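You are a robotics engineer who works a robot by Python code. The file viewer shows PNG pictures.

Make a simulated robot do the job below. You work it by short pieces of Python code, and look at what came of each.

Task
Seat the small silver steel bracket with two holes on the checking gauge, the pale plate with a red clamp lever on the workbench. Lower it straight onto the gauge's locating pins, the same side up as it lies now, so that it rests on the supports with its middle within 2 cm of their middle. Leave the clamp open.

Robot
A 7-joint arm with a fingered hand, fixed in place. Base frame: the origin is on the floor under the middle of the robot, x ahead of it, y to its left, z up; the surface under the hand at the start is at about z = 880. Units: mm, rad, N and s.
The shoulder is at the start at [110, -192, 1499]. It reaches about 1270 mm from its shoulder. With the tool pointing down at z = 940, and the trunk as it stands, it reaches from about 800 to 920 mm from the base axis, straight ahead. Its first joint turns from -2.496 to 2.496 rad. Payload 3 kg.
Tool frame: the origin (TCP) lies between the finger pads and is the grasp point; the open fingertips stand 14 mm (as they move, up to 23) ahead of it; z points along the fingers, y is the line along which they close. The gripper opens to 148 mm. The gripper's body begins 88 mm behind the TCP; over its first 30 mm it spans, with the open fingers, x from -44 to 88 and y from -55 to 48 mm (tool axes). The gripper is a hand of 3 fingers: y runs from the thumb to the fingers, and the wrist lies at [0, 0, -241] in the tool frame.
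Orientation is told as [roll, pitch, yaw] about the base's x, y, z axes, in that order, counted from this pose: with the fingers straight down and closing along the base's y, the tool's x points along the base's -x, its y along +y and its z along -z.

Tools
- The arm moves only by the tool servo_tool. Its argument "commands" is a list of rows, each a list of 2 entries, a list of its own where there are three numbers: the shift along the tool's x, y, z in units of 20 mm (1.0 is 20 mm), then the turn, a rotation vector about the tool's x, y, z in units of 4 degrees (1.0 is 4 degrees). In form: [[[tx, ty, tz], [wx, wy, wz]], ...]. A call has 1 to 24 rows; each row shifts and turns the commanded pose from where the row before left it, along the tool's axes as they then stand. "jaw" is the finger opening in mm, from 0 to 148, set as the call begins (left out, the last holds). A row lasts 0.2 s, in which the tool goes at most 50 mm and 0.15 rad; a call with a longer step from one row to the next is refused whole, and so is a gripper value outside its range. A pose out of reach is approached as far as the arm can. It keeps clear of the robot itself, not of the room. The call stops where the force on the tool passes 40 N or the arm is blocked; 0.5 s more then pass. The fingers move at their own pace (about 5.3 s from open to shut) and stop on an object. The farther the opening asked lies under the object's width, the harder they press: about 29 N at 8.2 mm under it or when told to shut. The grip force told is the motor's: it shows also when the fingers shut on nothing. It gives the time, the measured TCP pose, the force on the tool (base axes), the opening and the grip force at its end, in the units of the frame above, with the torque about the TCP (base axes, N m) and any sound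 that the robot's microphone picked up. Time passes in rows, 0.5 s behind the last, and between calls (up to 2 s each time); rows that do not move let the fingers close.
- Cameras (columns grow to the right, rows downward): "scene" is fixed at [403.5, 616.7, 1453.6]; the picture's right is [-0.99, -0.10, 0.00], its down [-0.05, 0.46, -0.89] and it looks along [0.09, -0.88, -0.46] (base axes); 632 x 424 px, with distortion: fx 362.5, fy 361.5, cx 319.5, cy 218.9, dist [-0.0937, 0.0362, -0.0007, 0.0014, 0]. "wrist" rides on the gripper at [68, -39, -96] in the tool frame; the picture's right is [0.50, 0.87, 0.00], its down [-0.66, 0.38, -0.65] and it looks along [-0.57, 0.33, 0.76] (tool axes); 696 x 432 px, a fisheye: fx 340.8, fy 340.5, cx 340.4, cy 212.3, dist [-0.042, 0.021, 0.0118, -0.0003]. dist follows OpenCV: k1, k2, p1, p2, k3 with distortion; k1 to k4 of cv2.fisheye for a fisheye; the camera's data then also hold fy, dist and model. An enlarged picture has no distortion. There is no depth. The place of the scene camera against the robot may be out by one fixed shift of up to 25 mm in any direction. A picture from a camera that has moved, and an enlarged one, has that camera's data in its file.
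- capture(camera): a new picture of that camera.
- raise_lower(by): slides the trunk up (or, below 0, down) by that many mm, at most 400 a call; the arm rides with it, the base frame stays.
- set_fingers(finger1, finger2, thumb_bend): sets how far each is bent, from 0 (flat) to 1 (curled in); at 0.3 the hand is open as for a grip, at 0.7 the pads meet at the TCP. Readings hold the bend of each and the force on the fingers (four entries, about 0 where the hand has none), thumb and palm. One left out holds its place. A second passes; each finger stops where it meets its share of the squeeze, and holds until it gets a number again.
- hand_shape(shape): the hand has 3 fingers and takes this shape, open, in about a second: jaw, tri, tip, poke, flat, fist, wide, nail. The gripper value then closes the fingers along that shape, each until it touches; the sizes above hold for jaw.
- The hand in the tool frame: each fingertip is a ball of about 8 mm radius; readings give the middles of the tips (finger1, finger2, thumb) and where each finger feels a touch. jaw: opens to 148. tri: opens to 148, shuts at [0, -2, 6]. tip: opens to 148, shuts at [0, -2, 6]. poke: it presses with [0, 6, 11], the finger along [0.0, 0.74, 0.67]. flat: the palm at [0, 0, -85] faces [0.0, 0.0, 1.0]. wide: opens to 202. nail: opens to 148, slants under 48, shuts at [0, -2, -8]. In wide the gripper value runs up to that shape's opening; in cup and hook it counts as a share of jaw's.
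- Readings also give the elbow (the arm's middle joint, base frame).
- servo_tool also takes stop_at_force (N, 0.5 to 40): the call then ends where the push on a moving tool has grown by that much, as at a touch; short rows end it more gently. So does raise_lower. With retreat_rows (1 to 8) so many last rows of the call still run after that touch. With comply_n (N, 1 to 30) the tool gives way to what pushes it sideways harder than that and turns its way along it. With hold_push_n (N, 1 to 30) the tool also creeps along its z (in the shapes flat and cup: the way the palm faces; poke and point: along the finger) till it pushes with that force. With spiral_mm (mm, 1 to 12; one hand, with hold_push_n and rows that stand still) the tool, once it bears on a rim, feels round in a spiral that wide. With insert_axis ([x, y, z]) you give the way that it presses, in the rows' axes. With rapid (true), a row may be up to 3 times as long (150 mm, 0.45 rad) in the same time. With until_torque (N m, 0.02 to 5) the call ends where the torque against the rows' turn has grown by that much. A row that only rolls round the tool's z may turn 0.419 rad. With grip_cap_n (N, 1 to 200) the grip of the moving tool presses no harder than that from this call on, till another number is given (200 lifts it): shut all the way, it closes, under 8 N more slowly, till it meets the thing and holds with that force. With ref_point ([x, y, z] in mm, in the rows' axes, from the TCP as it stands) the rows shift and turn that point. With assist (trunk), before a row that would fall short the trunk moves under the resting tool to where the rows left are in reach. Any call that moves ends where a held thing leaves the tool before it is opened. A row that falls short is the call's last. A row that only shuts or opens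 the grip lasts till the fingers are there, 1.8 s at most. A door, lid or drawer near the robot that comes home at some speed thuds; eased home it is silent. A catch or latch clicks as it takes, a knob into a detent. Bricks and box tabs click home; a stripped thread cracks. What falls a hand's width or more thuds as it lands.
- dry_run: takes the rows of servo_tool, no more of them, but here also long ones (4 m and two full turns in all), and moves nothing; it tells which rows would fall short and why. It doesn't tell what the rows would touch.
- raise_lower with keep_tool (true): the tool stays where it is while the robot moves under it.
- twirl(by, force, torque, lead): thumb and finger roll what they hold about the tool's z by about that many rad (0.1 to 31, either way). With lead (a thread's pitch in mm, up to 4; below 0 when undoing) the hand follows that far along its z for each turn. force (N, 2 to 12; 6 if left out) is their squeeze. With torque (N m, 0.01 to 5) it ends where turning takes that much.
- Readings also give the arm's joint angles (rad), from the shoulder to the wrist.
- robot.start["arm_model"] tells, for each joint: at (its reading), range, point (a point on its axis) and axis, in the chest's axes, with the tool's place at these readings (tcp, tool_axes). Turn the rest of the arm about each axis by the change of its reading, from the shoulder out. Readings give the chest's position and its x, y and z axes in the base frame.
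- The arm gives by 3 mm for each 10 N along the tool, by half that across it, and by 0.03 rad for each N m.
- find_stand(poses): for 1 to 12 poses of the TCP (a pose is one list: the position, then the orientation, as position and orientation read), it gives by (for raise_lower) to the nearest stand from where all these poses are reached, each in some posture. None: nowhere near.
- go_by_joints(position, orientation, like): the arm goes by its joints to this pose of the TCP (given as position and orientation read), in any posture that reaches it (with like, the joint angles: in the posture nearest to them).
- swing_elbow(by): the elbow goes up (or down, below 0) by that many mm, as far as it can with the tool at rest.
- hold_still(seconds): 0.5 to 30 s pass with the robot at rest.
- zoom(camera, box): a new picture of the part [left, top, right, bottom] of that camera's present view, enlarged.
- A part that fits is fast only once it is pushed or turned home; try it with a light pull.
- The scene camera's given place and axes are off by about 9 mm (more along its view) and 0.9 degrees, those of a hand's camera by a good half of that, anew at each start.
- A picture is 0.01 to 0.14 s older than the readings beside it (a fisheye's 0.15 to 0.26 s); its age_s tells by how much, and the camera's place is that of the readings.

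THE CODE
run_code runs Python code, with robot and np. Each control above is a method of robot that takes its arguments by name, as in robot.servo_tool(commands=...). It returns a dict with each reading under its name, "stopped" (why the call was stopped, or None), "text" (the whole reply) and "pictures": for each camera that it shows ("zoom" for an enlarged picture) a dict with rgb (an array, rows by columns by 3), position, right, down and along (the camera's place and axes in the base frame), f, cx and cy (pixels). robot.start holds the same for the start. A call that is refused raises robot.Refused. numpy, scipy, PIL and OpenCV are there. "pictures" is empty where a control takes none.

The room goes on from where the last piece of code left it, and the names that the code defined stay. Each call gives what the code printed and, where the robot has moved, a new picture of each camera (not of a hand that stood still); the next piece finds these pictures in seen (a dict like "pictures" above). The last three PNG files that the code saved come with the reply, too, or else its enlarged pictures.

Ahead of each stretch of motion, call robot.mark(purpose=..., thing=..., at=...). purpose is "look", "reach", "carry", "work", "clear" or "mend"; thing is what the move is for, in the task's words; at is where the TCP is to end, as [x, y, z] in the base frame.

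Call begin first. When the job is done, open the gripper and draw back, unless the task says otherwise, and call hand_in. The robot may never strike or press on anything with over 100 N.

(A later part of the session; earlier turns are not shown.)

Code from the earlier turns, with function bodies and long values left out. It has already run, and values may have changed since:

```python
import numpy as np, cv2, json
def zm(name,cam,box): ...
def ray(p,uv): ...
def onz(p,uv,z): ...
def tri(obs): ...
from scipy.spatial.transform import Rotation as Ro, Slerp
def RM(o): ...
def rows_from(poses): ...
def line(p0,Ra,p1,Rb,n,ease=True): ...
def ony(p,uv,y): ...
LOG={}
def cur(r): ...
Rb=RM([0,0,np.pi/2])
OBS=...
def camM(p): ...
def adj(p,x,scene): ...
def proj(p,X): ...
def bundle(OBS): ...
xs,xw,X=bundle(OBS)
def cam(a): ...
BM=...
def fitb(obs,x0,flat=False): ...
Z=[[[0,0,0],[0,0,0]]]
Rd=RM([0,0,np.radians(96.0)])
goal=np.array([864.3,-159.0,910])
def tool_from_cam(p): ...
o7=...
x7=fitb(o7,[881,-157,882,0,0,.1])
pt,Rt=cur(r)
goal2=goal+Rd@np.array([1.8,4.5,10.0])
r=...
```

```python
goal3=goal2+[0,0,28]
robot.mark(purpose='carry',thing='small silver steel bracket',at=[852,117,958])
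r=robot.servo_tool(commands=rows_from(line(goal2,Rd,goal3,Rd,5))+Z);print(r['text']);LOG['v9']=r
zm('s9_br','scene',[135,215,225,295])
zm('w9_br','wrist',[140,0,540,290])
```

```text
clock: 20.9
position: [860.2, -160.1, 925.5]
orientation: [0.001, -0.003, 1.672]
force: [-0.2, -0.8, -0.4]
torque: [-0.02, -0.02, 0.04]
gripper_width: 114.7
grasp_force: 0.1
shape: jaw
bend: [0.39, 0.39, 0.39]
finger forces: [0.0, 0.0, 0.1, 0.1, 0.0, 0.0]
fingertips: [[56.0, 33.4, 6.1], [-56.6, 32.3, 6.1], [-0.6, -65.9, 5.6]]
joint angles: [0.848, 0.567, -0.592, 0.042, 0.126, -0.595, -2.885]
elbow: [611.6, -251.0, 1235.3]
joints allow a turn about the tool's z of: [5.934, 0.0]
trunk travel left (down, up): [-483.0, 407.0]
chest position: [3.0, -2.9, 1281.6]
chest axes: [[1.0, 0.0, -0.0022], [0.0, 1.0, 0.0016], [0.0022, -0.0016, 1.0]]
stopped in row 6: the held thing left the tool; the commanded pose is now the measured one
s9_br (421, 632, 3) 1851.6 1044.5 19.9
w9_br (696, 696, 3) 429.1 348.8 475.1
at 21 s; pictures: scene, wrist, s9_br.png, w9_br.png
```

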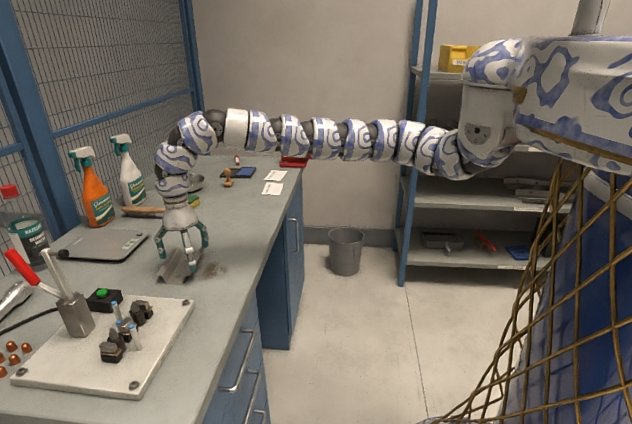

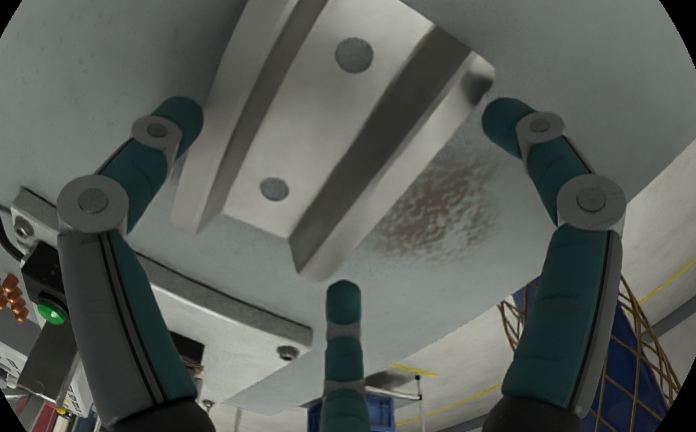

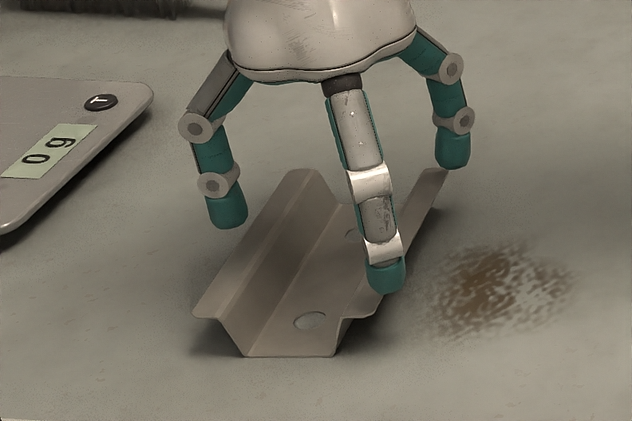

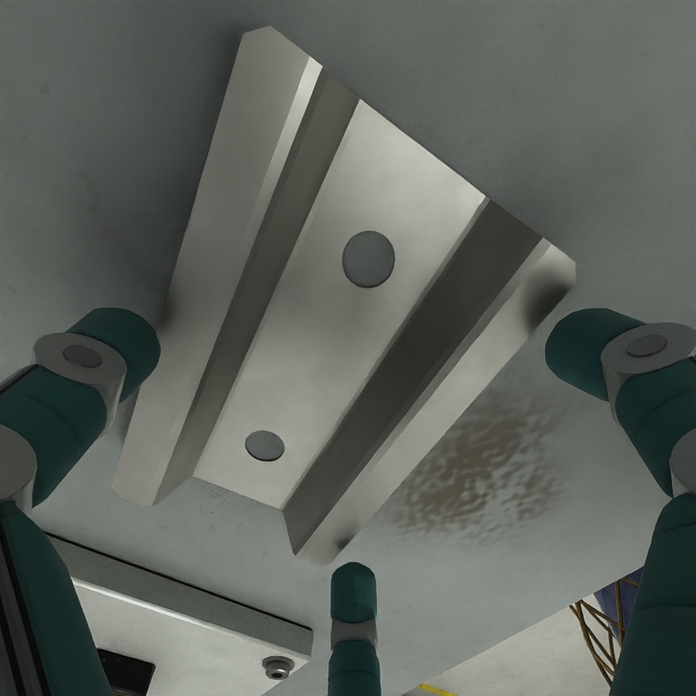

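```python
o9=[('w9_br',n,uv) for n,uv in [('holeA',(368.5,259.5)),('holeB',(264.5,446)),('floorA_far',(360,99)),('floorA_near',(489,199)),('floorB_far',(193,476)),('floorB_near',(282,511)),('flA_near_out',(575,285)),('flA_near_in',(576,263)),('flB_near_out',(328,564)),('flB_far_out',(112,487)),('flB_far_in',(120,497)),('flA_far_out',(244,34)),('flA_far_in',(270,26))]]
x9=fitb(o9,[881,-157,882,0,0,.1])
pt,Rt=cur(r);print('in tool',Rt.T@(x9[:3]-pt))
x9s=fitb([('s9_br',n,uv) for n,uv in [('holeB',(309,321)),('floorB_far',(245,356)),('floorB_near',(333,356)),('flB_far_out',(191,311)),('flA_near_out',(448,170))]],[881,-157,882,0,0,.1],flat=True)
```

```text
pos [ 877.5 -159.2  884.6] rpy deg [0.5 0.1 6.1] res [ 0.1  0.9  0.2  0.6  0.6 -0.   0.9  0.  -0.7 -0.1 -0.6 -0.7 -0.8  0.1
 -0.2 -0.9  2.2  0.2 -0.8 -0.7  0.5  0.3 -1.4  2.   0.6 -1.2]
in tool [  1.  -17.4  40.9]
pos [ 881.4 -161.7  881.3] rpy deg [ 0.  -0.   6.5] res [ 0.4 -1.1  1.5  0.3 -1.9 -0.2 -0.5  1.1  0.1 -0.1  0.  -0. ]
at 21 s; pictures: none, as the robot has not moved
```

```python
pt,Rt=cur(r);Rd=Rt
goal2=np.array([860.2,-160.8,899.3])
robot.mark(purpose='mend',thing='small silver steel bracket',at=goal2.tolist())
r=robot.servo_tool(commands=rows_from(line(pt,Rd,goal2,Rd,5)),jaw=144,stop_at_force=6);print(r['text'])
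if not r['stopped'] and max(r['finger forces'])<0.5:
    robot.mark(purpose='reach',thing='small silver steel bracket',at=goal2.tolist())
    r=robot.servo_tool(commands=Z*3,jaw=92,grip_cap_n=14);print(r['text']);LOG['v10']=r
zm('s10_br','scene',[140,230,225,300])
zm('w10_br','wrist',[140,0,540,290])
```

```text
clock: 22.5
position: [858.6, -159.7, 901.4]
orientation: [0.001, -0.004, 1.672]
force: [-0.6, 1.0, -0.8]
torque: [0.05, 0.02, 0.0]
gripper_width: 143.0
grasp_force: 0.1
shape: jaw
bend: [0.31, 0.31, 0.31]
finger forces: [0.1, 0.0, 0.0, 0.0, 0.0, 0.0]
fingertips: [[69.5, 40.1, 6.6], [-68.7, 40.1, 6.0], [0.0, -79.9, 5.3]]
joint angles: [0.848, 0.564, -0.593, 0.024, 0.115, -0.572, -2.89]
elbow: [614.4, -249.3, 1220.6]
joints allow a turn about the tool's z of: [5.934, 0.0]
trunk travel left (down, up): [-483.0, 407.0]
chest position: [3.0, -3.0, 1281.6]
chest axes: [[1.0, 0.0, -0.0022], [0.0, 1.0, 0.0016], [0.0022, -0.0016, 1.0]]
clock: 24.8
position: [858.7, -159.7, 901.0]
orientation: [0.001, -0.004, 1.672]
force: [0.9, 0.0, -1.1]
mean force: [-0.32, -0.11, 0.11]
torque: [0.02, 0.01, 0.01]
gripper_width: 90.2
grasp_force: 1.6
shape: jaw
bend: [0.5, 0.49, 0.4]
finger forces: [4.3, 4.1, 0.1, 0.0, 8.5, 0.0]
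fingertips: [[37.9, 26.1, 6.6], [-39.0, 26.5, 6.7], [-0.5, -69.6, 4.2]]
touch: [[49.7, 24.4, -15.6], [-50.5, 25.7, -13.9], [-0.4, -64.6, -1.8]]
joint angles: [0.848, 0.564, -0.593, 0.024, 0.115, -0.571, -2.89]
elbow: [614.4, -249.3, 1220.6]
joints allow a turn about the tool's z of: [5.934, 0.0]
trunk travel left (down, up): [-483.0, 407.0]
chest position: [3.1, -3.0, 1281.6]
chest axes: [[1.0, 0.0, -0.0023], [0.0, 1.0, 0.0016], [0.0023, -0.0016, 1.0]]
s10_br (421, 632, 3) 2106.6 1129.5 -65.4
w10_br (696, 696, 3) 429.1 348.8 475.1
at 25 s; pictures: scene, wrist, s10_br.png, w10_br.png
```

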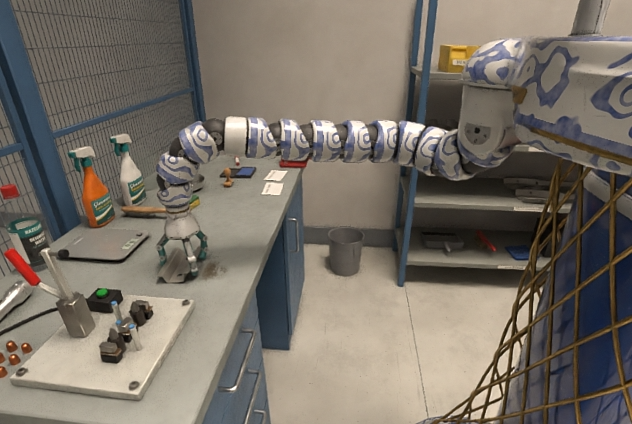

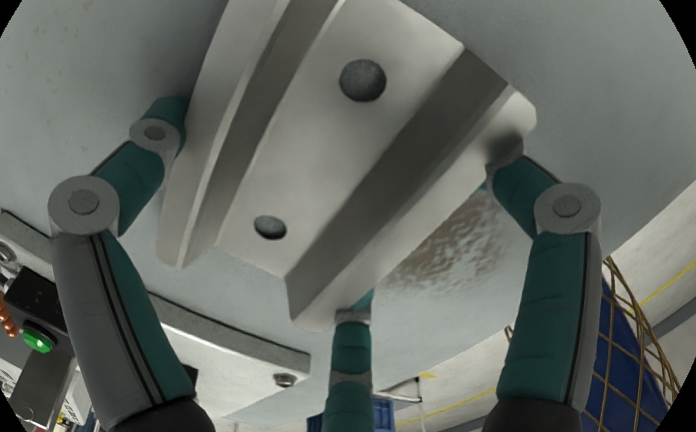

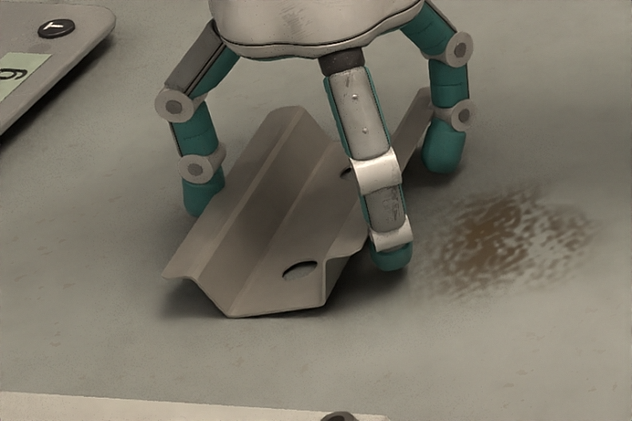

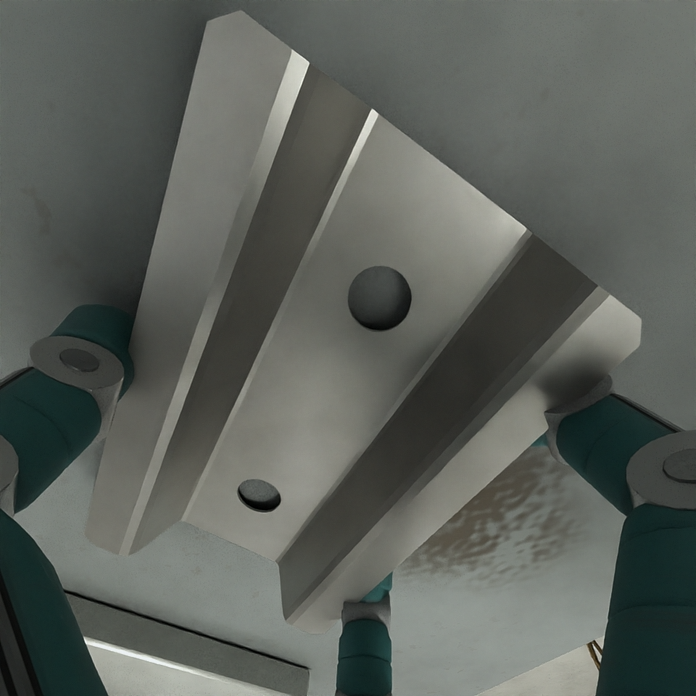

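```python
robot.mark(purpose='mend',thing='small silver steel bracket',at=goal2.tolist())
r=robot.set_fingers(finger1=0.39,finger2=0.39,thumb_bend=0.36);print(r['text'])
zm('s11a_br','scene',[140,230,225,300])
if max(r['finger forces'])<1.5:
    r=robot.set_fingers(thumb_bend=0.6);print(r['text']);LOG['v11']=r
zm('s11_br','scene',[140,230,225,300])
zm('w11_br','wrist',[140,0,540,290])
```

```text
clock: 26.2
position: [858.7, -159.7, 901.2]
orientation: [0.001, -0.003, 1.672]
force: [-0.1, -0.6, -0.1]
mean force: [0.12, 0.15, 0.25]
torque: [0.01, -0.05, -0.06]
gripper_width: 103.6
grasp_force: 0.0
shape: fingers
bend: [0.39, 0.39, 0.37]
finger forces: [0.0, 0.0, 0.0, 0.0, 0.4, 0.1]
fingertips: [[55.3, 32.8, 6.0], [-55.7, 32.9, 5.7], [-0.7, -72.3, 5.9]]
touch: [-, -, [0.0, -64.5, -4.4]]
joint angles: [0.848, 0.564, -0.593, 0.024, 0.113, -0.571, -2.89]
elbow: [614.4, -249.3, 1220.6]
trunk travel left (down, up): [-483.0, 407.0]
chest position: [3.0, -3.0, 1281.6]
chest axes: [[1.0, 0.0, -0.0022], [0.0, 1.0, 0.0016], [0.0022, -0.0016, 1.0]]
s11a_br (421, 632, 3) 2106.6 1129.5 -65.4
clock: 27.4
position: [858.7, -159.8, 901.5]
orientation: [-0.001, -0.001, 1.672]
force: [-0.1, -0.1, 0.3]
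mean force: [0.2, 0.25, 0.61]
torque: [-0.05, -0.05, 0.03]
gripper_width: 99.1
grasp_force: 13.9
shape: fingers
bend: [0.38, 0.39, 0.37]
finger forces: [6.6, 7.5, 0.0, 0.0, 14.1, 0.1]
fingertips: [[57.3, 35.5, 6.3], [-55.9, 34.5, 4.4], [-0.6, -63.4, 8.2]]
touch: [[59.7, 30.9, -4.3], [-58.0, 31.4, -3.7], [0.1, -58.6, -2.7]]
joint angles: [0.852, 0.565, -0.595, 0.024, 0.113, -0.571, -2.89]
elbow: [611.3, -248.3, 1221.9]
trunk travel left (down, up): [-483.0, 407.0]
chest position: [2.9, -2.9, 1281.6]
chest axes: [[1.0, 0.0, -0.0021], [0.0, 1.0, 0.0016], [0.0021, -0.0016, 1.0]]
s11_br (421, 632, 3) 2106.6 1129.5 -65.4
w11_br (696, 696, 3) 429.1 348.8 475.1
at 27 s; pictures: scene, wrist, s11a_br.png, s11_br.png, w11_br.png
```

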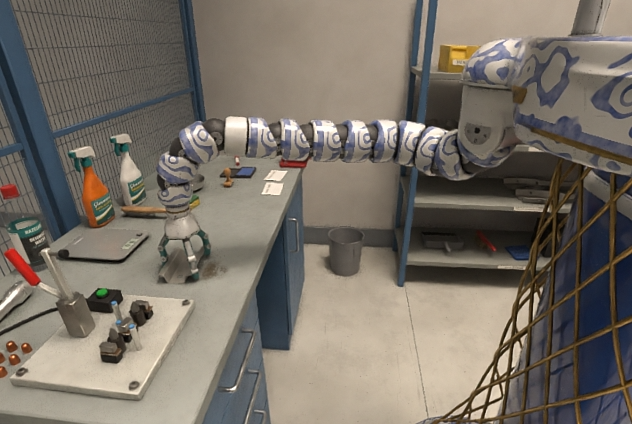

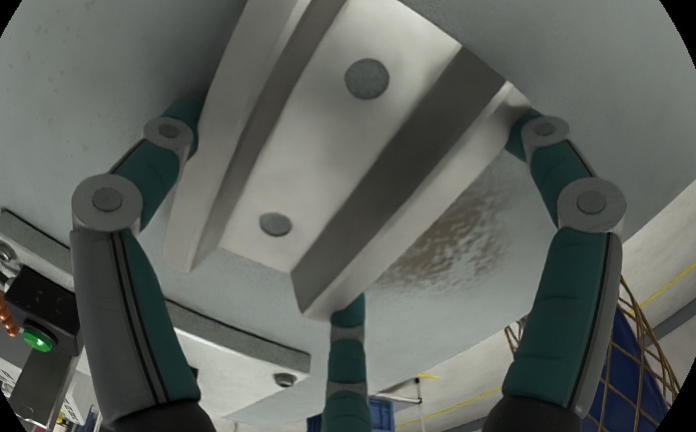

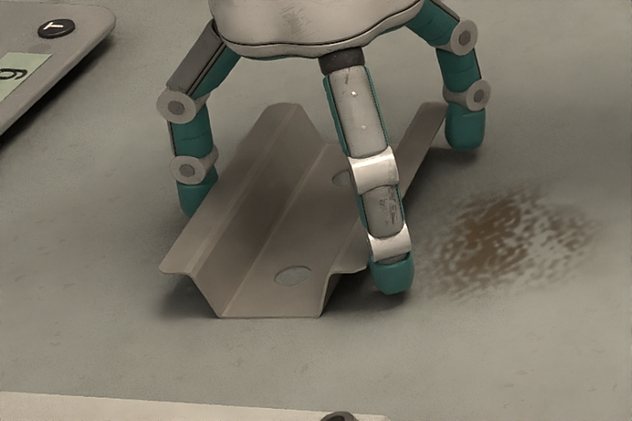

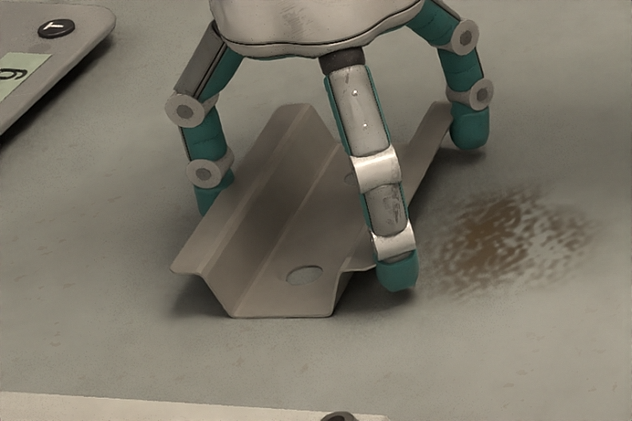

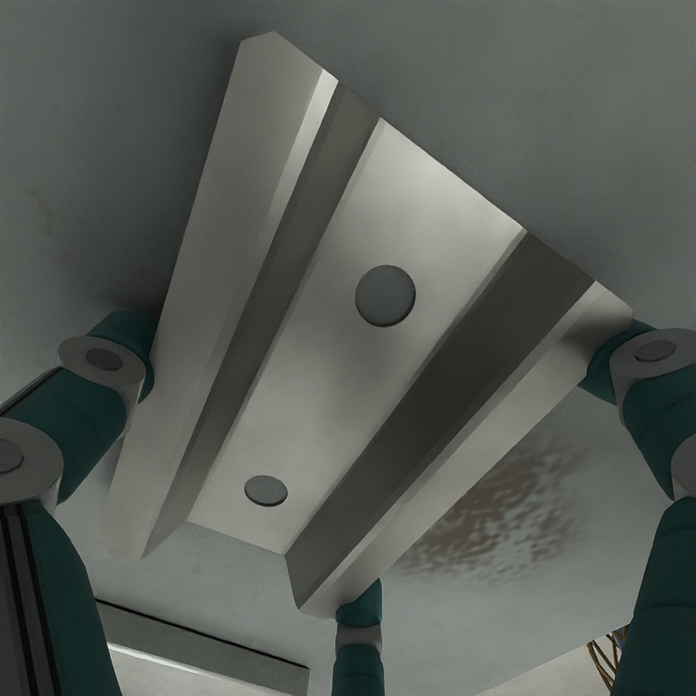

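```python
goal3=goal2+[0,0,28]
robot.mark(purpose='carry',thing='small silver steel bracket',at=[855,117,961])
r=robot.servo_tool(commands=rows_from(line(goal2,Rd,goal3,Rd,4))+Z);print(r['text']);LOG['v12']=r
zm('s12_br','scene',[135,215,225,295])
zm('w12_br','wrist',[140,0,540,290])
```

```text
clock: 28.6
position: [859.1, -161.0, 929.2]
orientation: [0.001, -0.003, 1.672]
force: [0.1, -1.3, -2.2]
torque: [0.02, 0.03, 0.01]
gripper_width: 99.2
grasp_force: 14.4
shape: fingers
bend: [0.38, 0.39, 0.37]
finger forces: [6.7, 7.3, 0.1, 0.0, 14.1, 0.0]
fingertips: [[57.3, 35.5, 6.3], [-55.9, 34.5, 4.4], [0.1, -64.0, 7.4]]
touch: [[58.2, 30.4, -4.0], [-58.2, 31.0, -4.9], [0.1, -58.4, -3.3]]
joint angles: [0.85, 0.567, -0.592, 0.044, 0.126, -0.597, -2.885]
elbow: [612.3, -250.5, 1234.6]
joints allow a turn about the tool's z of: [5.934, 0.0]
trunk travel left (down, up): [-483.0, 407.0]
chest position: [3.1, -3.0, 1281.6]
chest axes: [[1.0, 0.0, -0.0023], [0.0, 1.0, 0.0016], [0.0023, -0.0016, 1.0]]
s12_br (421, 632, 3) 1851.6 1044.5 19.9
w12_br (696, 696, 3) 429.1 348.8 475.1
at 29 s; pictures: scene, wrist, s12_br.png, w12_br.png
```

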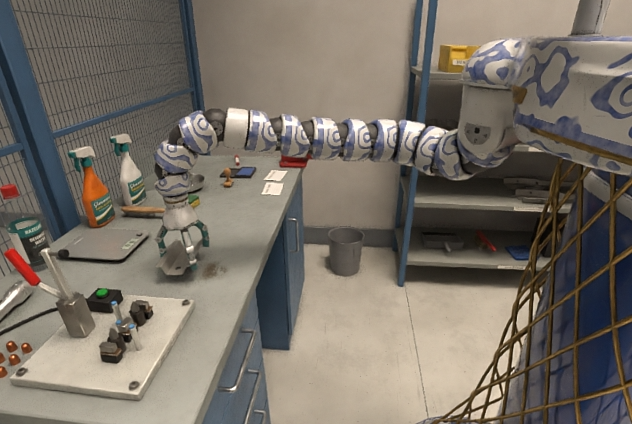

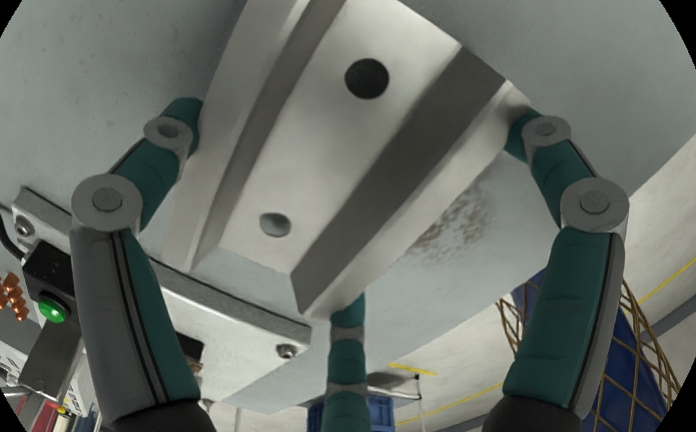

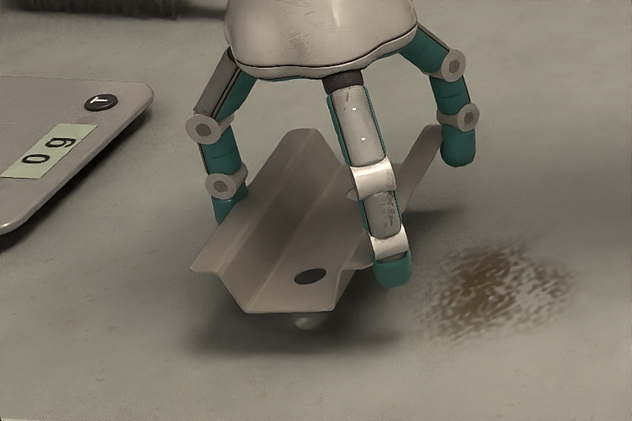

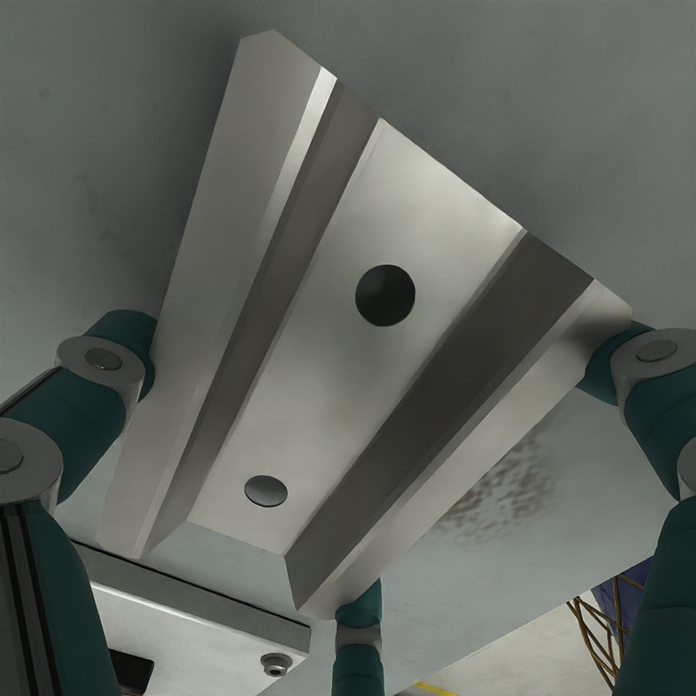

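```python
o12=[('w12_br',n,uv) for n,uv in [('holeA',(385,295.5)),('holeB',(266,491)),('floorA_far',(380,118)),('floorA_near',(527,230)),('floorB_far',(187,521)),('floorB_near',(285,557)),('flA_near_in',(632,308)),('flB_near_out',(332,620)),('flB_far_out',(98,540)),('flB_far_in',(107,551)),('flA_far_out',(240,39)),('flA_far_in',(273,29))]]
x12=fitb(o12,[875,-157,908,0,0,.1])
pt,Rt=cur(r);bt=Rt.T@(x12[:3]-pt);print('in tool',bt, 'rel rot',np.degrees(Ro.from_matrix(Ro.from_euler('xyz',x12[3:]).as_matrix()@(Rt@Rb.T).T).as_rotvec()))
def bez(ps,n):
    s=np.linspace(0,1,n+1);s=0.5*s+0.5*(3*s**2-2*s**3);ps=np.array(ps,float);out=[]
    for a in s:
        q=ps.copy()
        while len(q)>1:q=q[:-1]*(1-a)+q[1:]*a
        out.append(q[0])
    return out
mid=np.array([856,-45,1003.])
Re=RM([0,0,np.radians(89.8)])
n=10
ps=bez([goal3,goal3+[0,5,45],mid+[0,-70,0],mid],n);Rs=[R for _,R in line(goal3,Rd,mid,Re,n)]
rows=rows_from(list(zip(ps,Rs)))+Z*2
d=robot.dry_run(commands=rows)['text'];print(d)
if d.startswith('every'):
    robot.mark(purpose='carry',thing='small silver steel bracket',at=[855,117,961])
    r=robot.servo_tool(commands=rows);print(r['text']);LOG['v13']=r
    zm('w13_g','wrist',[170,235,340,375])
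    zm('s13_br','scene',[100,200,200,290])
```

```text
pos [ 872.5 -160.1  909.6] rpy deg [0.7 1.5 6.1] res [ 0.2  1.4  0.4  1.  -0.1 -1.1 -0.1 -0.1  0.2 -0.2 -0.8 -0.4  0.6 -1.3
  4.9 -0.  -2.9 -0.6 -1.4 -0.5 -0.6  3.9  0.7  0.1]
in tool [  0.5 -13.4  19.6] rel rot [0.4 1.5 0.3]
every row is in reach
fingertips at the last pose, as now bent (base frame): [[821.0, -101.0, 999.0], [821.0, 12.0, 999.0], [920.0, -45.0, 997.0]]
clock: 31.1
position: [856.8, -43.3, 1004.7]
orientation: [-0.003, 0.003, 1.57]
force: [0.2, 0.2, -2.0]
mean force: [-0.11, 0.18, -1.47]
torque: [-0.02, -0.03, 0.0]
gripper_width: 99.2
grasp_force: 14.5
shape: fingers
bend: [0.38, 0.39, 0.37]
finger forces: [6.7, 7.3, 0.0, 0.0, 14.1, 0.0]
fingertips: [[57.3, 35.5, 6.3], [-55.9, 34.5, 4.4], [0.1, -64.0, 7.4]]
touch: [[59.5, 31.3, -3.6], [-57.9, 30.7, -5.2], [0.1, -59.1, -2.7]]
joint angles: [0.616, 0.586, -0.532, 0.077, 0.171, -0.654, -2.632]
elbow: [621.7, -165.9, 1276.4]
joints allow a turn about the tool's z of: [5.585, -0.349]
trunk travel left (down, up): [-483.0, 407.0]
chest position: [3.2, -2.4, 1281.6]
chest axes: [[1.0, -0.0001, -0.0024], [0.0001, 1.0, 0.0012], [0.0024, -0.0012, 1.0]]
w13_g (696, 696, 3) 1142.1 697.4 -23.6
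s13_br (421, 632, 3) 1631.2 1100.8 87.8
at 31 s; pictures: scene, wrist, w13_g.png, s13_br.png
```

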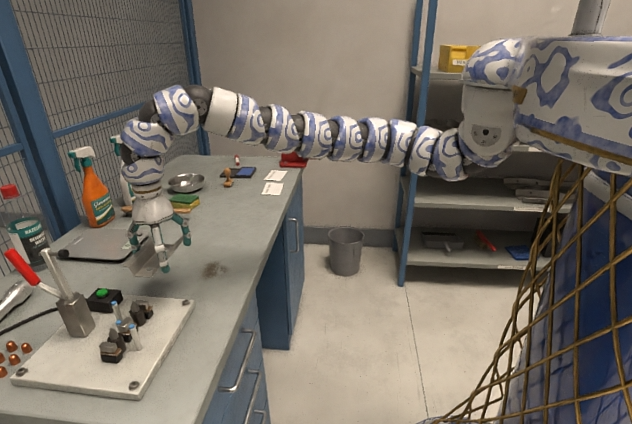

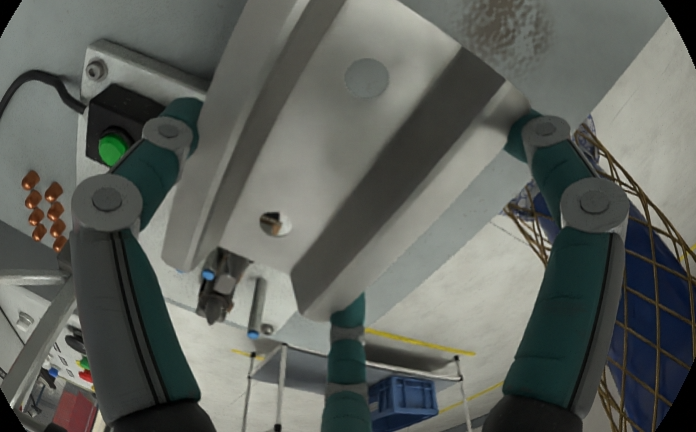

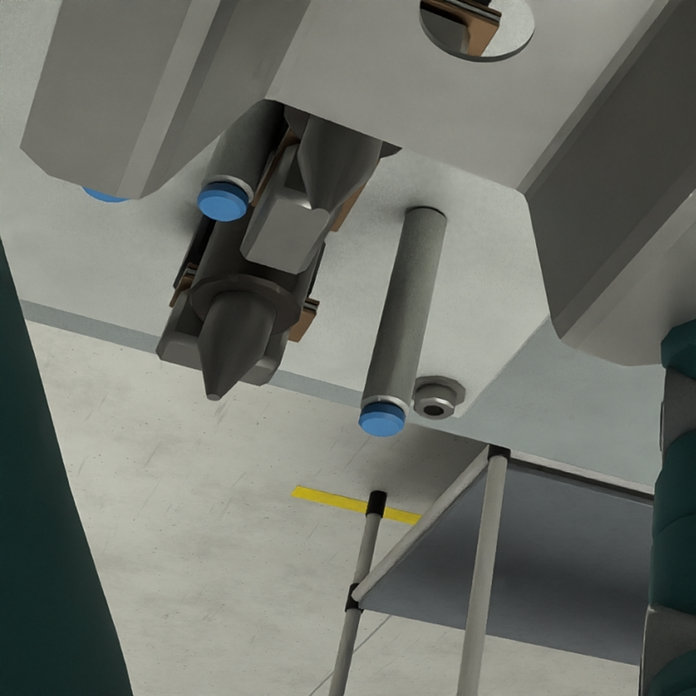

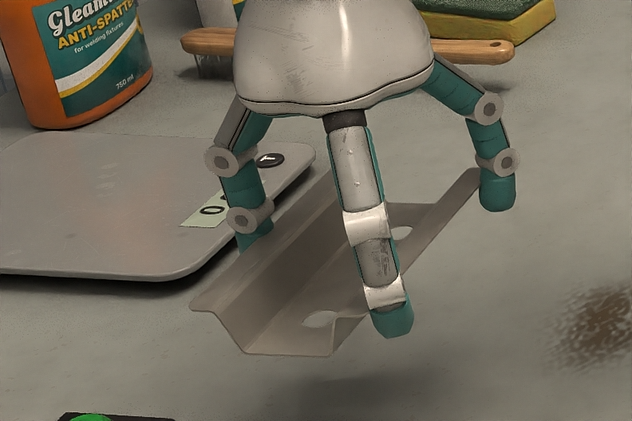

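```python
zm('w13_br','wrist',[140,0,540,290])
zm('w13_g2','wrist',[205,250,250,300])
G={'pin1':(316,208),'pin2':(213,397),'blue2':(222,206),'blue3':(381,424)}
for n,uv in G.items():
    sp=[b for a,b in OBS[n] if a=='s_pins'][0]
    print(n,X[n],proj(cam('w13_g'),X[n]),uv,tri([(cam('w13_g'),uv),(cam('s_pins'),sp)]))
o13=[('w13_br',n,uv) for _,n,uv in o12 if n not in('flB_near_out','flB_far_out')]+[('w13_g','floorB_near',(522,194)),('w13_g','floorB_far',(266,98)),('w13_g','flB_far_out',(20,149)),('w13_g','flB_far_in',(46,175)),('w13_g','flB_near_in',(624,365))]
x13=fitb(o13,[870,-43,985,0,0,0])
x13s=fitb([('s13_br',n,uv) for n,uv in [('holeB',(321,319)),('floorB_far',(243,353)),('floorB_near',(331,355)),('flB_far_out',(188,305))]]+[('s13_br','flA_near_in',(480,167))],[870,-43,985,0,0,0],flat=True)
pt,Rt=cur(r);print('in tool',Rt.T@(x13[:3]-pt))
for n,a,b in [('floorB_far',(243,353),(266,98)),('floorB_near',(331,355),(522,194)),('flB_far_out',(188,305),(20,149))]:
    print(n,tri([(cam('s13_br'),a),(cam('w13_g'),b)]),x13[:3]+Ro.from_euler('xyz',x13[3:]).apply(BM[n]))
```

```text
w13_br (696, 696, 3) 429.1 348.8 475.1
w13_g2 (696, 696, 3) 2596.4 1267.2 -166.0
pin1 [869.6  77.  961.2] [331.5 200.1] (316, 208) (array([870.5,  78.2, 962.3]), [np.float64(1.5172699352816001), np.float64(1.5172699352816281)])
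pin2 [869.5 156.2 961.6] [222.7 386.9] (213, 397) (array([869.6, 157.5, 963.1]), [np.float64(1.2582569875632967), np.float64(1.25825698756328)])
blue2 [885.3 117.2 938.9] [231.3 196.4] (222, 206) (array([885.4, 118.5, 940.3]), [np.float64(1.1293162646334427), np.float64(1.1293162646333208)])
blue3 [831.8 146.2 962.7] [390.4 414.4] (381, 424) (array([832. , 147.7, 964.1]), [np.float64(1.18804755755158), np.float64(1.1880475575517322)])
pos [869.8 -44.8 986.2] rpy deg [0.4 1.2 0.1] res [-0.1  1.5 -0.4  0.9 -0.1 -1.1 -0.3  0.4 -0.7 -0.4 -1.7 -0.5  0.1 -0.5
 -2.5 -0.8 -0.5  3.5  0.8 -0.2  1.2 -0.8 -1.1 -0.4 -0.7 -2.3  1.3  1.4
  2.3  1.9]
pos [877.4 -52.  981.5] rpy deg [0.  0.  2.7] res [-2.4 -0.9  2.5  0.2  0.   1.1 -0.1 -0.3  0.1 -0.   0.   0. ]
in tool [  1.4 -12.9  18.5]
floorB_far (array([890.6,  25.3, 986.5]), [np.float64(0.34642227404741105), np.float64(0.34642227404738807)]) [890.5  25.2 986.3]
floorB_near (array([848.7,  24.2, 987.7]), [np.float64(0.6568971372986752), np.float64(0.6568971372987876)]) [848.9  25.2 987.1]
flB_far_out (array([ 914.9,   21.6, 1009.5]), [np.float64(0.2542399504051289), np.float64(0.2542399504052534)]) [ 915.2   21.1 1009.8]
at 31 s; pictures: w13_br.png, w13_g2.png
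```

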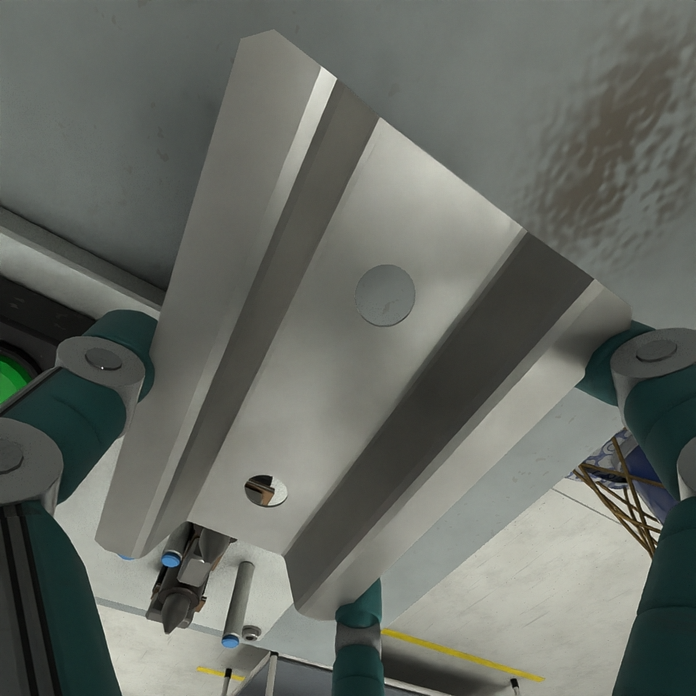

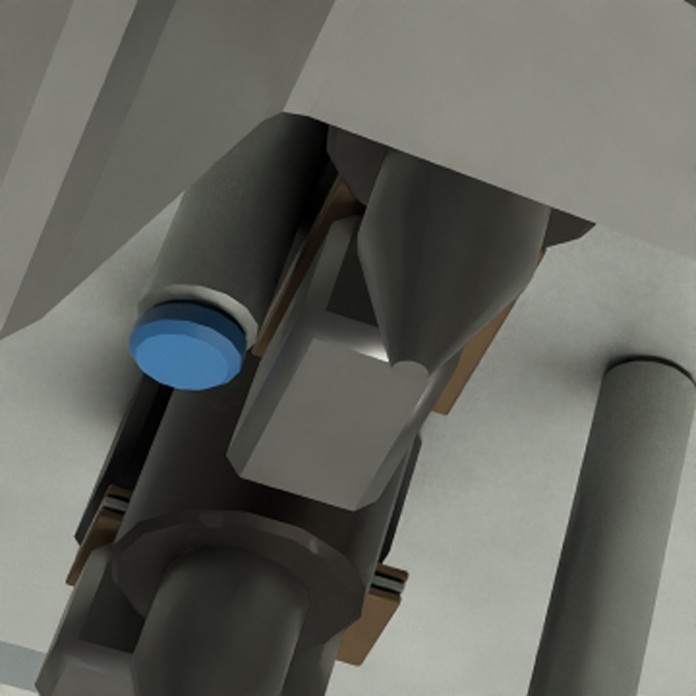

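```python
Rf=Ro.from_euler('y',-0.6,degrees=True).as_matrix()@Re
over=mid+[0.4,163,-12]
n=8
ps=bez([mid,mid+[0,70,0],over+[0,-25,12],over],n);Rs=[R for _,R in line(mid,Re,over,Rf,n)]
rows=rows_from(list(zip(ps,Rs)))+Z*2
d=robot.dry_run(commands=rows)['text'];print(d)
if d.startswith('every'):
    robot.mark(purpose='carry',thing='small silver steel bracket',at=[856.5,118,959])
    r=robot.servo_tool(commands=rows);print(r['text']);LOG['v14']=r
    zm('w14_br','wrist',[140,0,540,290])
    zm('s14_br','scene',[65,255,175,365])
```

```text
every row is in reach
fingertips at the last pose, as now bent (base frame): [[821.0, 62.0, 986.0], [822.0, 175.0, 987.0], [920.0, 118.0, 985.0]]
clock: 33.2
position: [856.9, 118.0, 992.0]
orientation: [-0.008, 0.001, 1.567]
force: [0.2, -0.4, -1.5]
mean force: [0.46, -0.1, -1.66]
torque: [-0.02, 0.0, 0.01]
gripper_width: 99.2
grasp_force: 14.0
shape: fingers
bend: [0.38, 0.39, 0.37]
finger forces: [6.7, 7.2, 0.0, 0.0, 14.1, 0.0]
fingertips: [[57.3, 35.5, 6.3], [-55.9, 34.5, 4.4], [0.1, -64.0, 7.4]]
touch: [[59.1, 31.0, -4.0], [-58.6, 30.6, -4.6], [0.1, -59.0, -3.2]]
joint angles: [0.173, 0.609, -0.379, 0.016, 0.171, -0.604, -2.527]
elbow: [634.2, -30.1, 1290.7]
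joints allow a turn about the tool's z of: [5.585, -0.349]
trunk travel left (down, up): [-483.0, 407.0]
chest position: [3.2, -1.9, 1279.6]
chest axes: [[1.0, 0.0, -0.0025], [0.0, 1.0, 0.0006], [0.0025, -0.0006, 1.0]]
w14_br (696, 696, 3) 429.1 348.8 475.1
s14_br (421, 632, 3) 1295.5 1059.0 -131.8
at 33 s; pictures: scene, wrist, w14_br.png, s14_br.png
```

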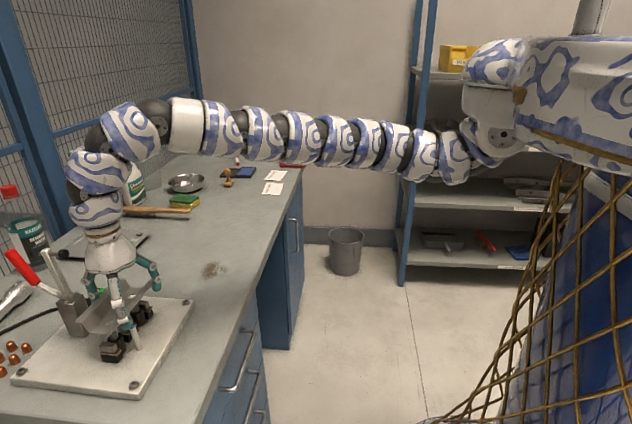

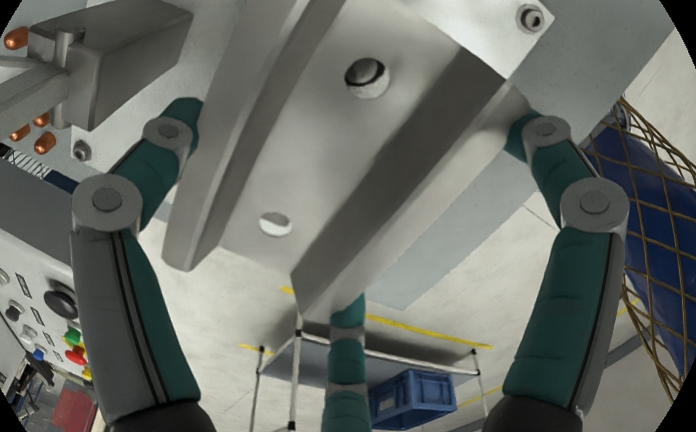

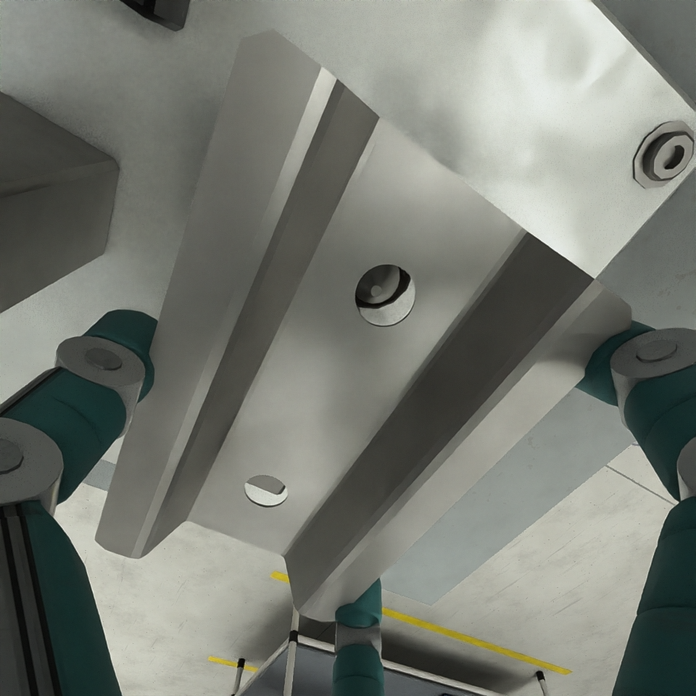

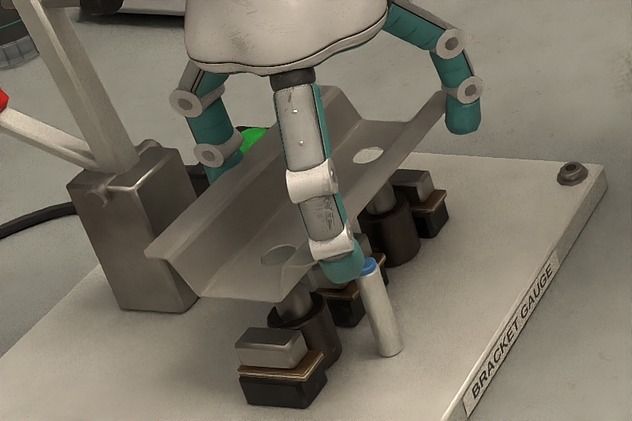

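```python
x14=fitb([('w14_br',n,uv) for a,n,uv in o13 if a=='w13_br'],[870,118,974,0,0,0])
Rm=Ro.from_euler('xyz',x14[3:])
hA=x14[:3]+Rm.apply(BM['holeA']);hB=x14[:3]+Rm.apply(BM['holeB']);print('holes (wrist)',hA,hB)
print('holeA tri',tri([(cam('w14_br'),(385,295.5)),(cam('s14_br'),(368.5,155))]))
print('holeB tri',tri([(cam('w14_br'),(266,491)),(cam('s14_br'),(278,255))]))
print('pin1 tri',tri([(cam('w14_br'),(376.5,291)),(cam('s_pins'),(357,39))]))
print('pin2 scene',onz(cam('s_pins'),(219,198),961.5),'pin1',onz(cam('s_pins'),(357,39),961.2))
```

```text
pos [867.8 116.4 972.6] rpy deg [0.7 0.9 0.1] res [ 0.2  1.3  0.3  1.  -0.1 -1.1 -0.1 -0.1  0.1 -0.2 -0.9 -0.3  0.5 -1.4
 -1.5 -0.6 -0.5  3.7  0.7 -0.1]
holes (wrist) [867.9  76.4 972.1] [867.7 156.4 973.1]
holeA tri (array([868.8,  76.2, 973.3]), [np.float64(0.5413144297198534), np.float64(0.5413144297198584)])
holeB tri (array([868.7, 155.5, 974.1]), [np.float64(0.6486745673598276), np.float64(0.6486745673597835)])
pin1 tri (array([868.6,  78.5, 962.5]), [np.float64(0.1529683972088867), np.float64(0.15296839720873956)])
pin2 scene [869.5 156.1 961.5] pin1 [869.6  77.  961.2]
at 33 s; pictures: none, as the robot has not moved
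```

```python
p15=over+[0,2,-17]
way=[(over,Rf),(over+[0,1.4,-4],Rf),(over+[0,2,-8.5],Rf),(over+[0,2,-13],Rf),(p15,Rf)]
robot.mark(purpose='carry',thing='small silver steel bracket',at=[856.5,120,959])
r=robot.servo_tool(commands=rows_from(way)+Z,stop_at_force=5);print(r['text']);LOG['v15']=r
zm('w15_A','wrist',[330,42,404,116])
zm('w15_B','wrist',[240,190,310,260])
zm('s15_br','scene',[75,285,165,365])
```

```text
clock: 34.6
position: [855.8, 120.3, 974.7]
orientation: [-0.01, -0.001, 1.567]
force: [-0.2, -0.5, -1.5]
torque: [-0.02, 0.03, 0.03]
gripper_width: 99.2
grasp_force: 13.9
shape: fingers
bend: [0.38, 0.39, 0.37]
finger forces: [6.7, 7.2, 0.0, 0.0, 14.0, 0.0]
fingertips: [[57.3, 35.5, 6.3], [-55.9, 34.5, 4.4], [0.1, -64.0, 7.4]]
touch: [[58.5, 31.3, -3.8], [-57.7, 31.1, -4.5], [0.4, -58.6, -2.9]]
joint angles: [0.169, 0.588, -0.38, 0.03, 0.129, -0.606, -2.524]
elbow: [636.9, -30.8, 1274.3]
joints allow a turn about the tool's z of: [5.585, -0.349]
trunk travel left (down, up): [-483.0, 407.0]
chest position: [2.7, -0.0, 1281.7]
chest axes: [[1.0, 0.0, -0.0025], [0.0, 1.0, 0.0006], [0.0025, -0.0006, 1.0]]
w15_A (696, 696, 3) 2587.7 120.6 1450.8
w15_B (696, 696, 3) 2596.4 862.3 246.4
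s15_br (421, 632, 3) 1763.9 1326.9 -329.9
at 35 s; pictures: scene, wrist, w15_A.png, w15_B.png, s15_br.png
```

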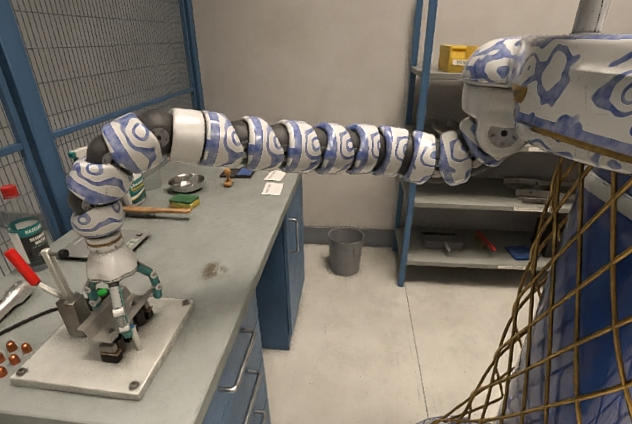

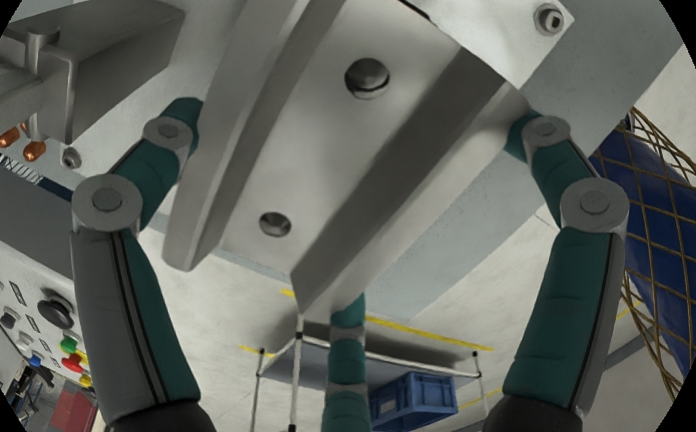

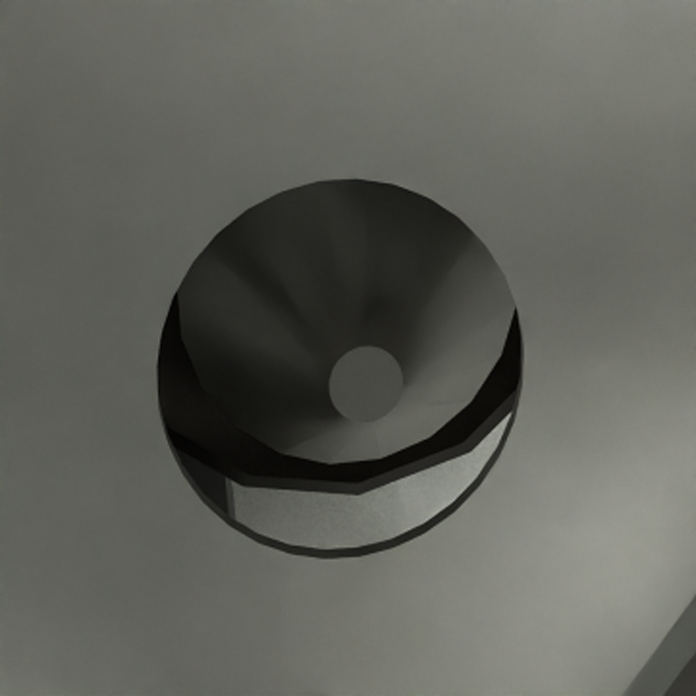

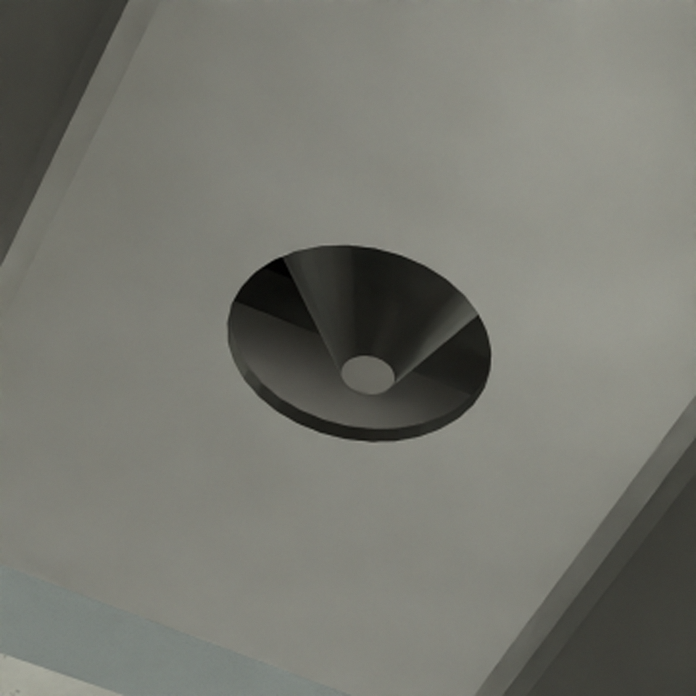

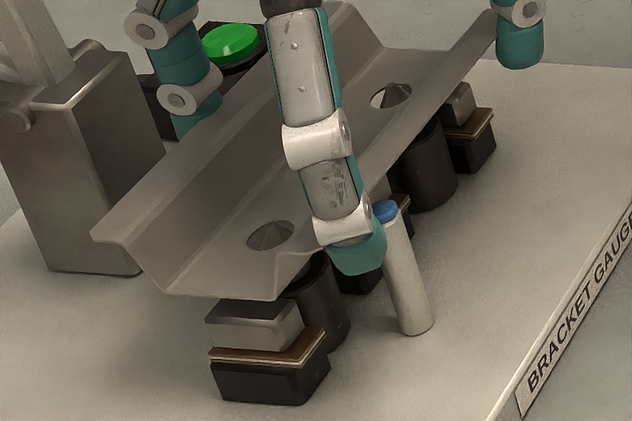

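```python
for n,w,hw,pw,hs,ps_ in [('A','w15_A',(340,368),(366,384),(391,95.5),(357,39)),('B','w15_B',(359,343),(368,374),(270,235),(219,198))]:
    h=tri([(cam(w),hw),(cam('s15_br'),hs)]);p=tri([(cam(w),pw),(cam('s_pins'),ps_)]);print(n,h,p,p[0]-h[0])
print('support top',tri([(cam('w13_g2'),(240,474)),(cam('s_pins'),(266,184))]),tri([(cam('w13_g2'),(355,508)),(cam('s_pins'),(301,188))]))
```

```text
A (array([870.4,  78.9, 956.7]), [np.float64(0.29227671567103075), np.float64(0.2922767156712799)]) (array([869.9,  77.6, 961.4]), [np.float64(0.5864556708260057), np.float64(0.5864556708258307)]) [-0.5 -1.3  4.7]
B (array([870.4, 158. , 957.2]), [np.float64(0.24351103825554113), np.float64(0.24351103825540135)]) (array([869.9, 156.1, 961.4]), [np.float64(0.276358845658382), np.float64(0.2763588456584085)]) [-0.5 -1.9  4.2]
support top (array([875.8, 131. , 943.1]), [np.float64(1.0695627827041059), np.float64(1.06956278270408)]) (array([863.5, 131.2, 942.6]), [np.float64(1.3911426554868522), np.float64(1.3911426554867128)])
at 35 s; pictures: none, as the robot has not moved
```

```python
way=[(p15,Rf),(p15+[-0.3,-1.0,-2.5],Rf)]+[(p15+[-0.4,-1.4,-z],Rf) for z in (5,7.5,10,12,13.5,15,16,17,18)]
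robot.mark(purpose='carry',thing='small silver steel bracket',at=[855.5,118.8,960])
r=robot.servo_tool(commands=rows_from(way),stop_at_force=5);print(r['text']);LOG['v16']=r
zm('w16_A','wrist',[330,42,404,116])
zm('w16_B','wrist',[240,190,310,260])
zm('s16_br','scene',[75,285,165,365])
```

```text
clock: 36.8
position: [856.8, 119.5, 959.2]
orientation: [-0.013, 0.0, 1.568]
force: [-0.7, 1.1, 1.9]
torque: [-0.06, -0.06, 0.05]
gripper_width: 98.8
grasp_force: 13.6
shape: fingers
bend: [0.38, 0.39, 0.37]
finger forces: [6.4, 7.1, 0.0, 0.0, 13.2, 0.1]
fingertips: [[57.3, 35.5, 6.3], [-55.9, 34.5, 4.4], [0.1, -64.0, 7.4]]
touch: [[59.4, 30.6, -5.9], [-58.7, 31.0, -5.7], [0.1, -59.3, -3.8]]
joint angles: [0.187, 0.583, -0.393, 0.024, 0.12, -0.593, -2.522]
elbow: [636.6, -31.2, 1262.9]
joints allow a turn about the tool's z of: [5.585, -0.349]
trunk travel left (down, up): [-483.0, 407.0]
chest position: [1.2, -0.8, 1282.4]
chest axes: [[1.0, 0.0, -0.0021], [0.0, 1.0, 0.0007], [0.0021, -0.0007, 1.0]]
w16_A (696, 696, 3) 2587.7 120.6 1450.8
w16_B (696, 696, 3) 2596.4 862.3 246.4
s16_br (421, 632, 3) 1763.9 1326.9 -329.9
at 37 s; pictures: scene, wrist, w16_A.png, w16_B.png, s16_br.png
```

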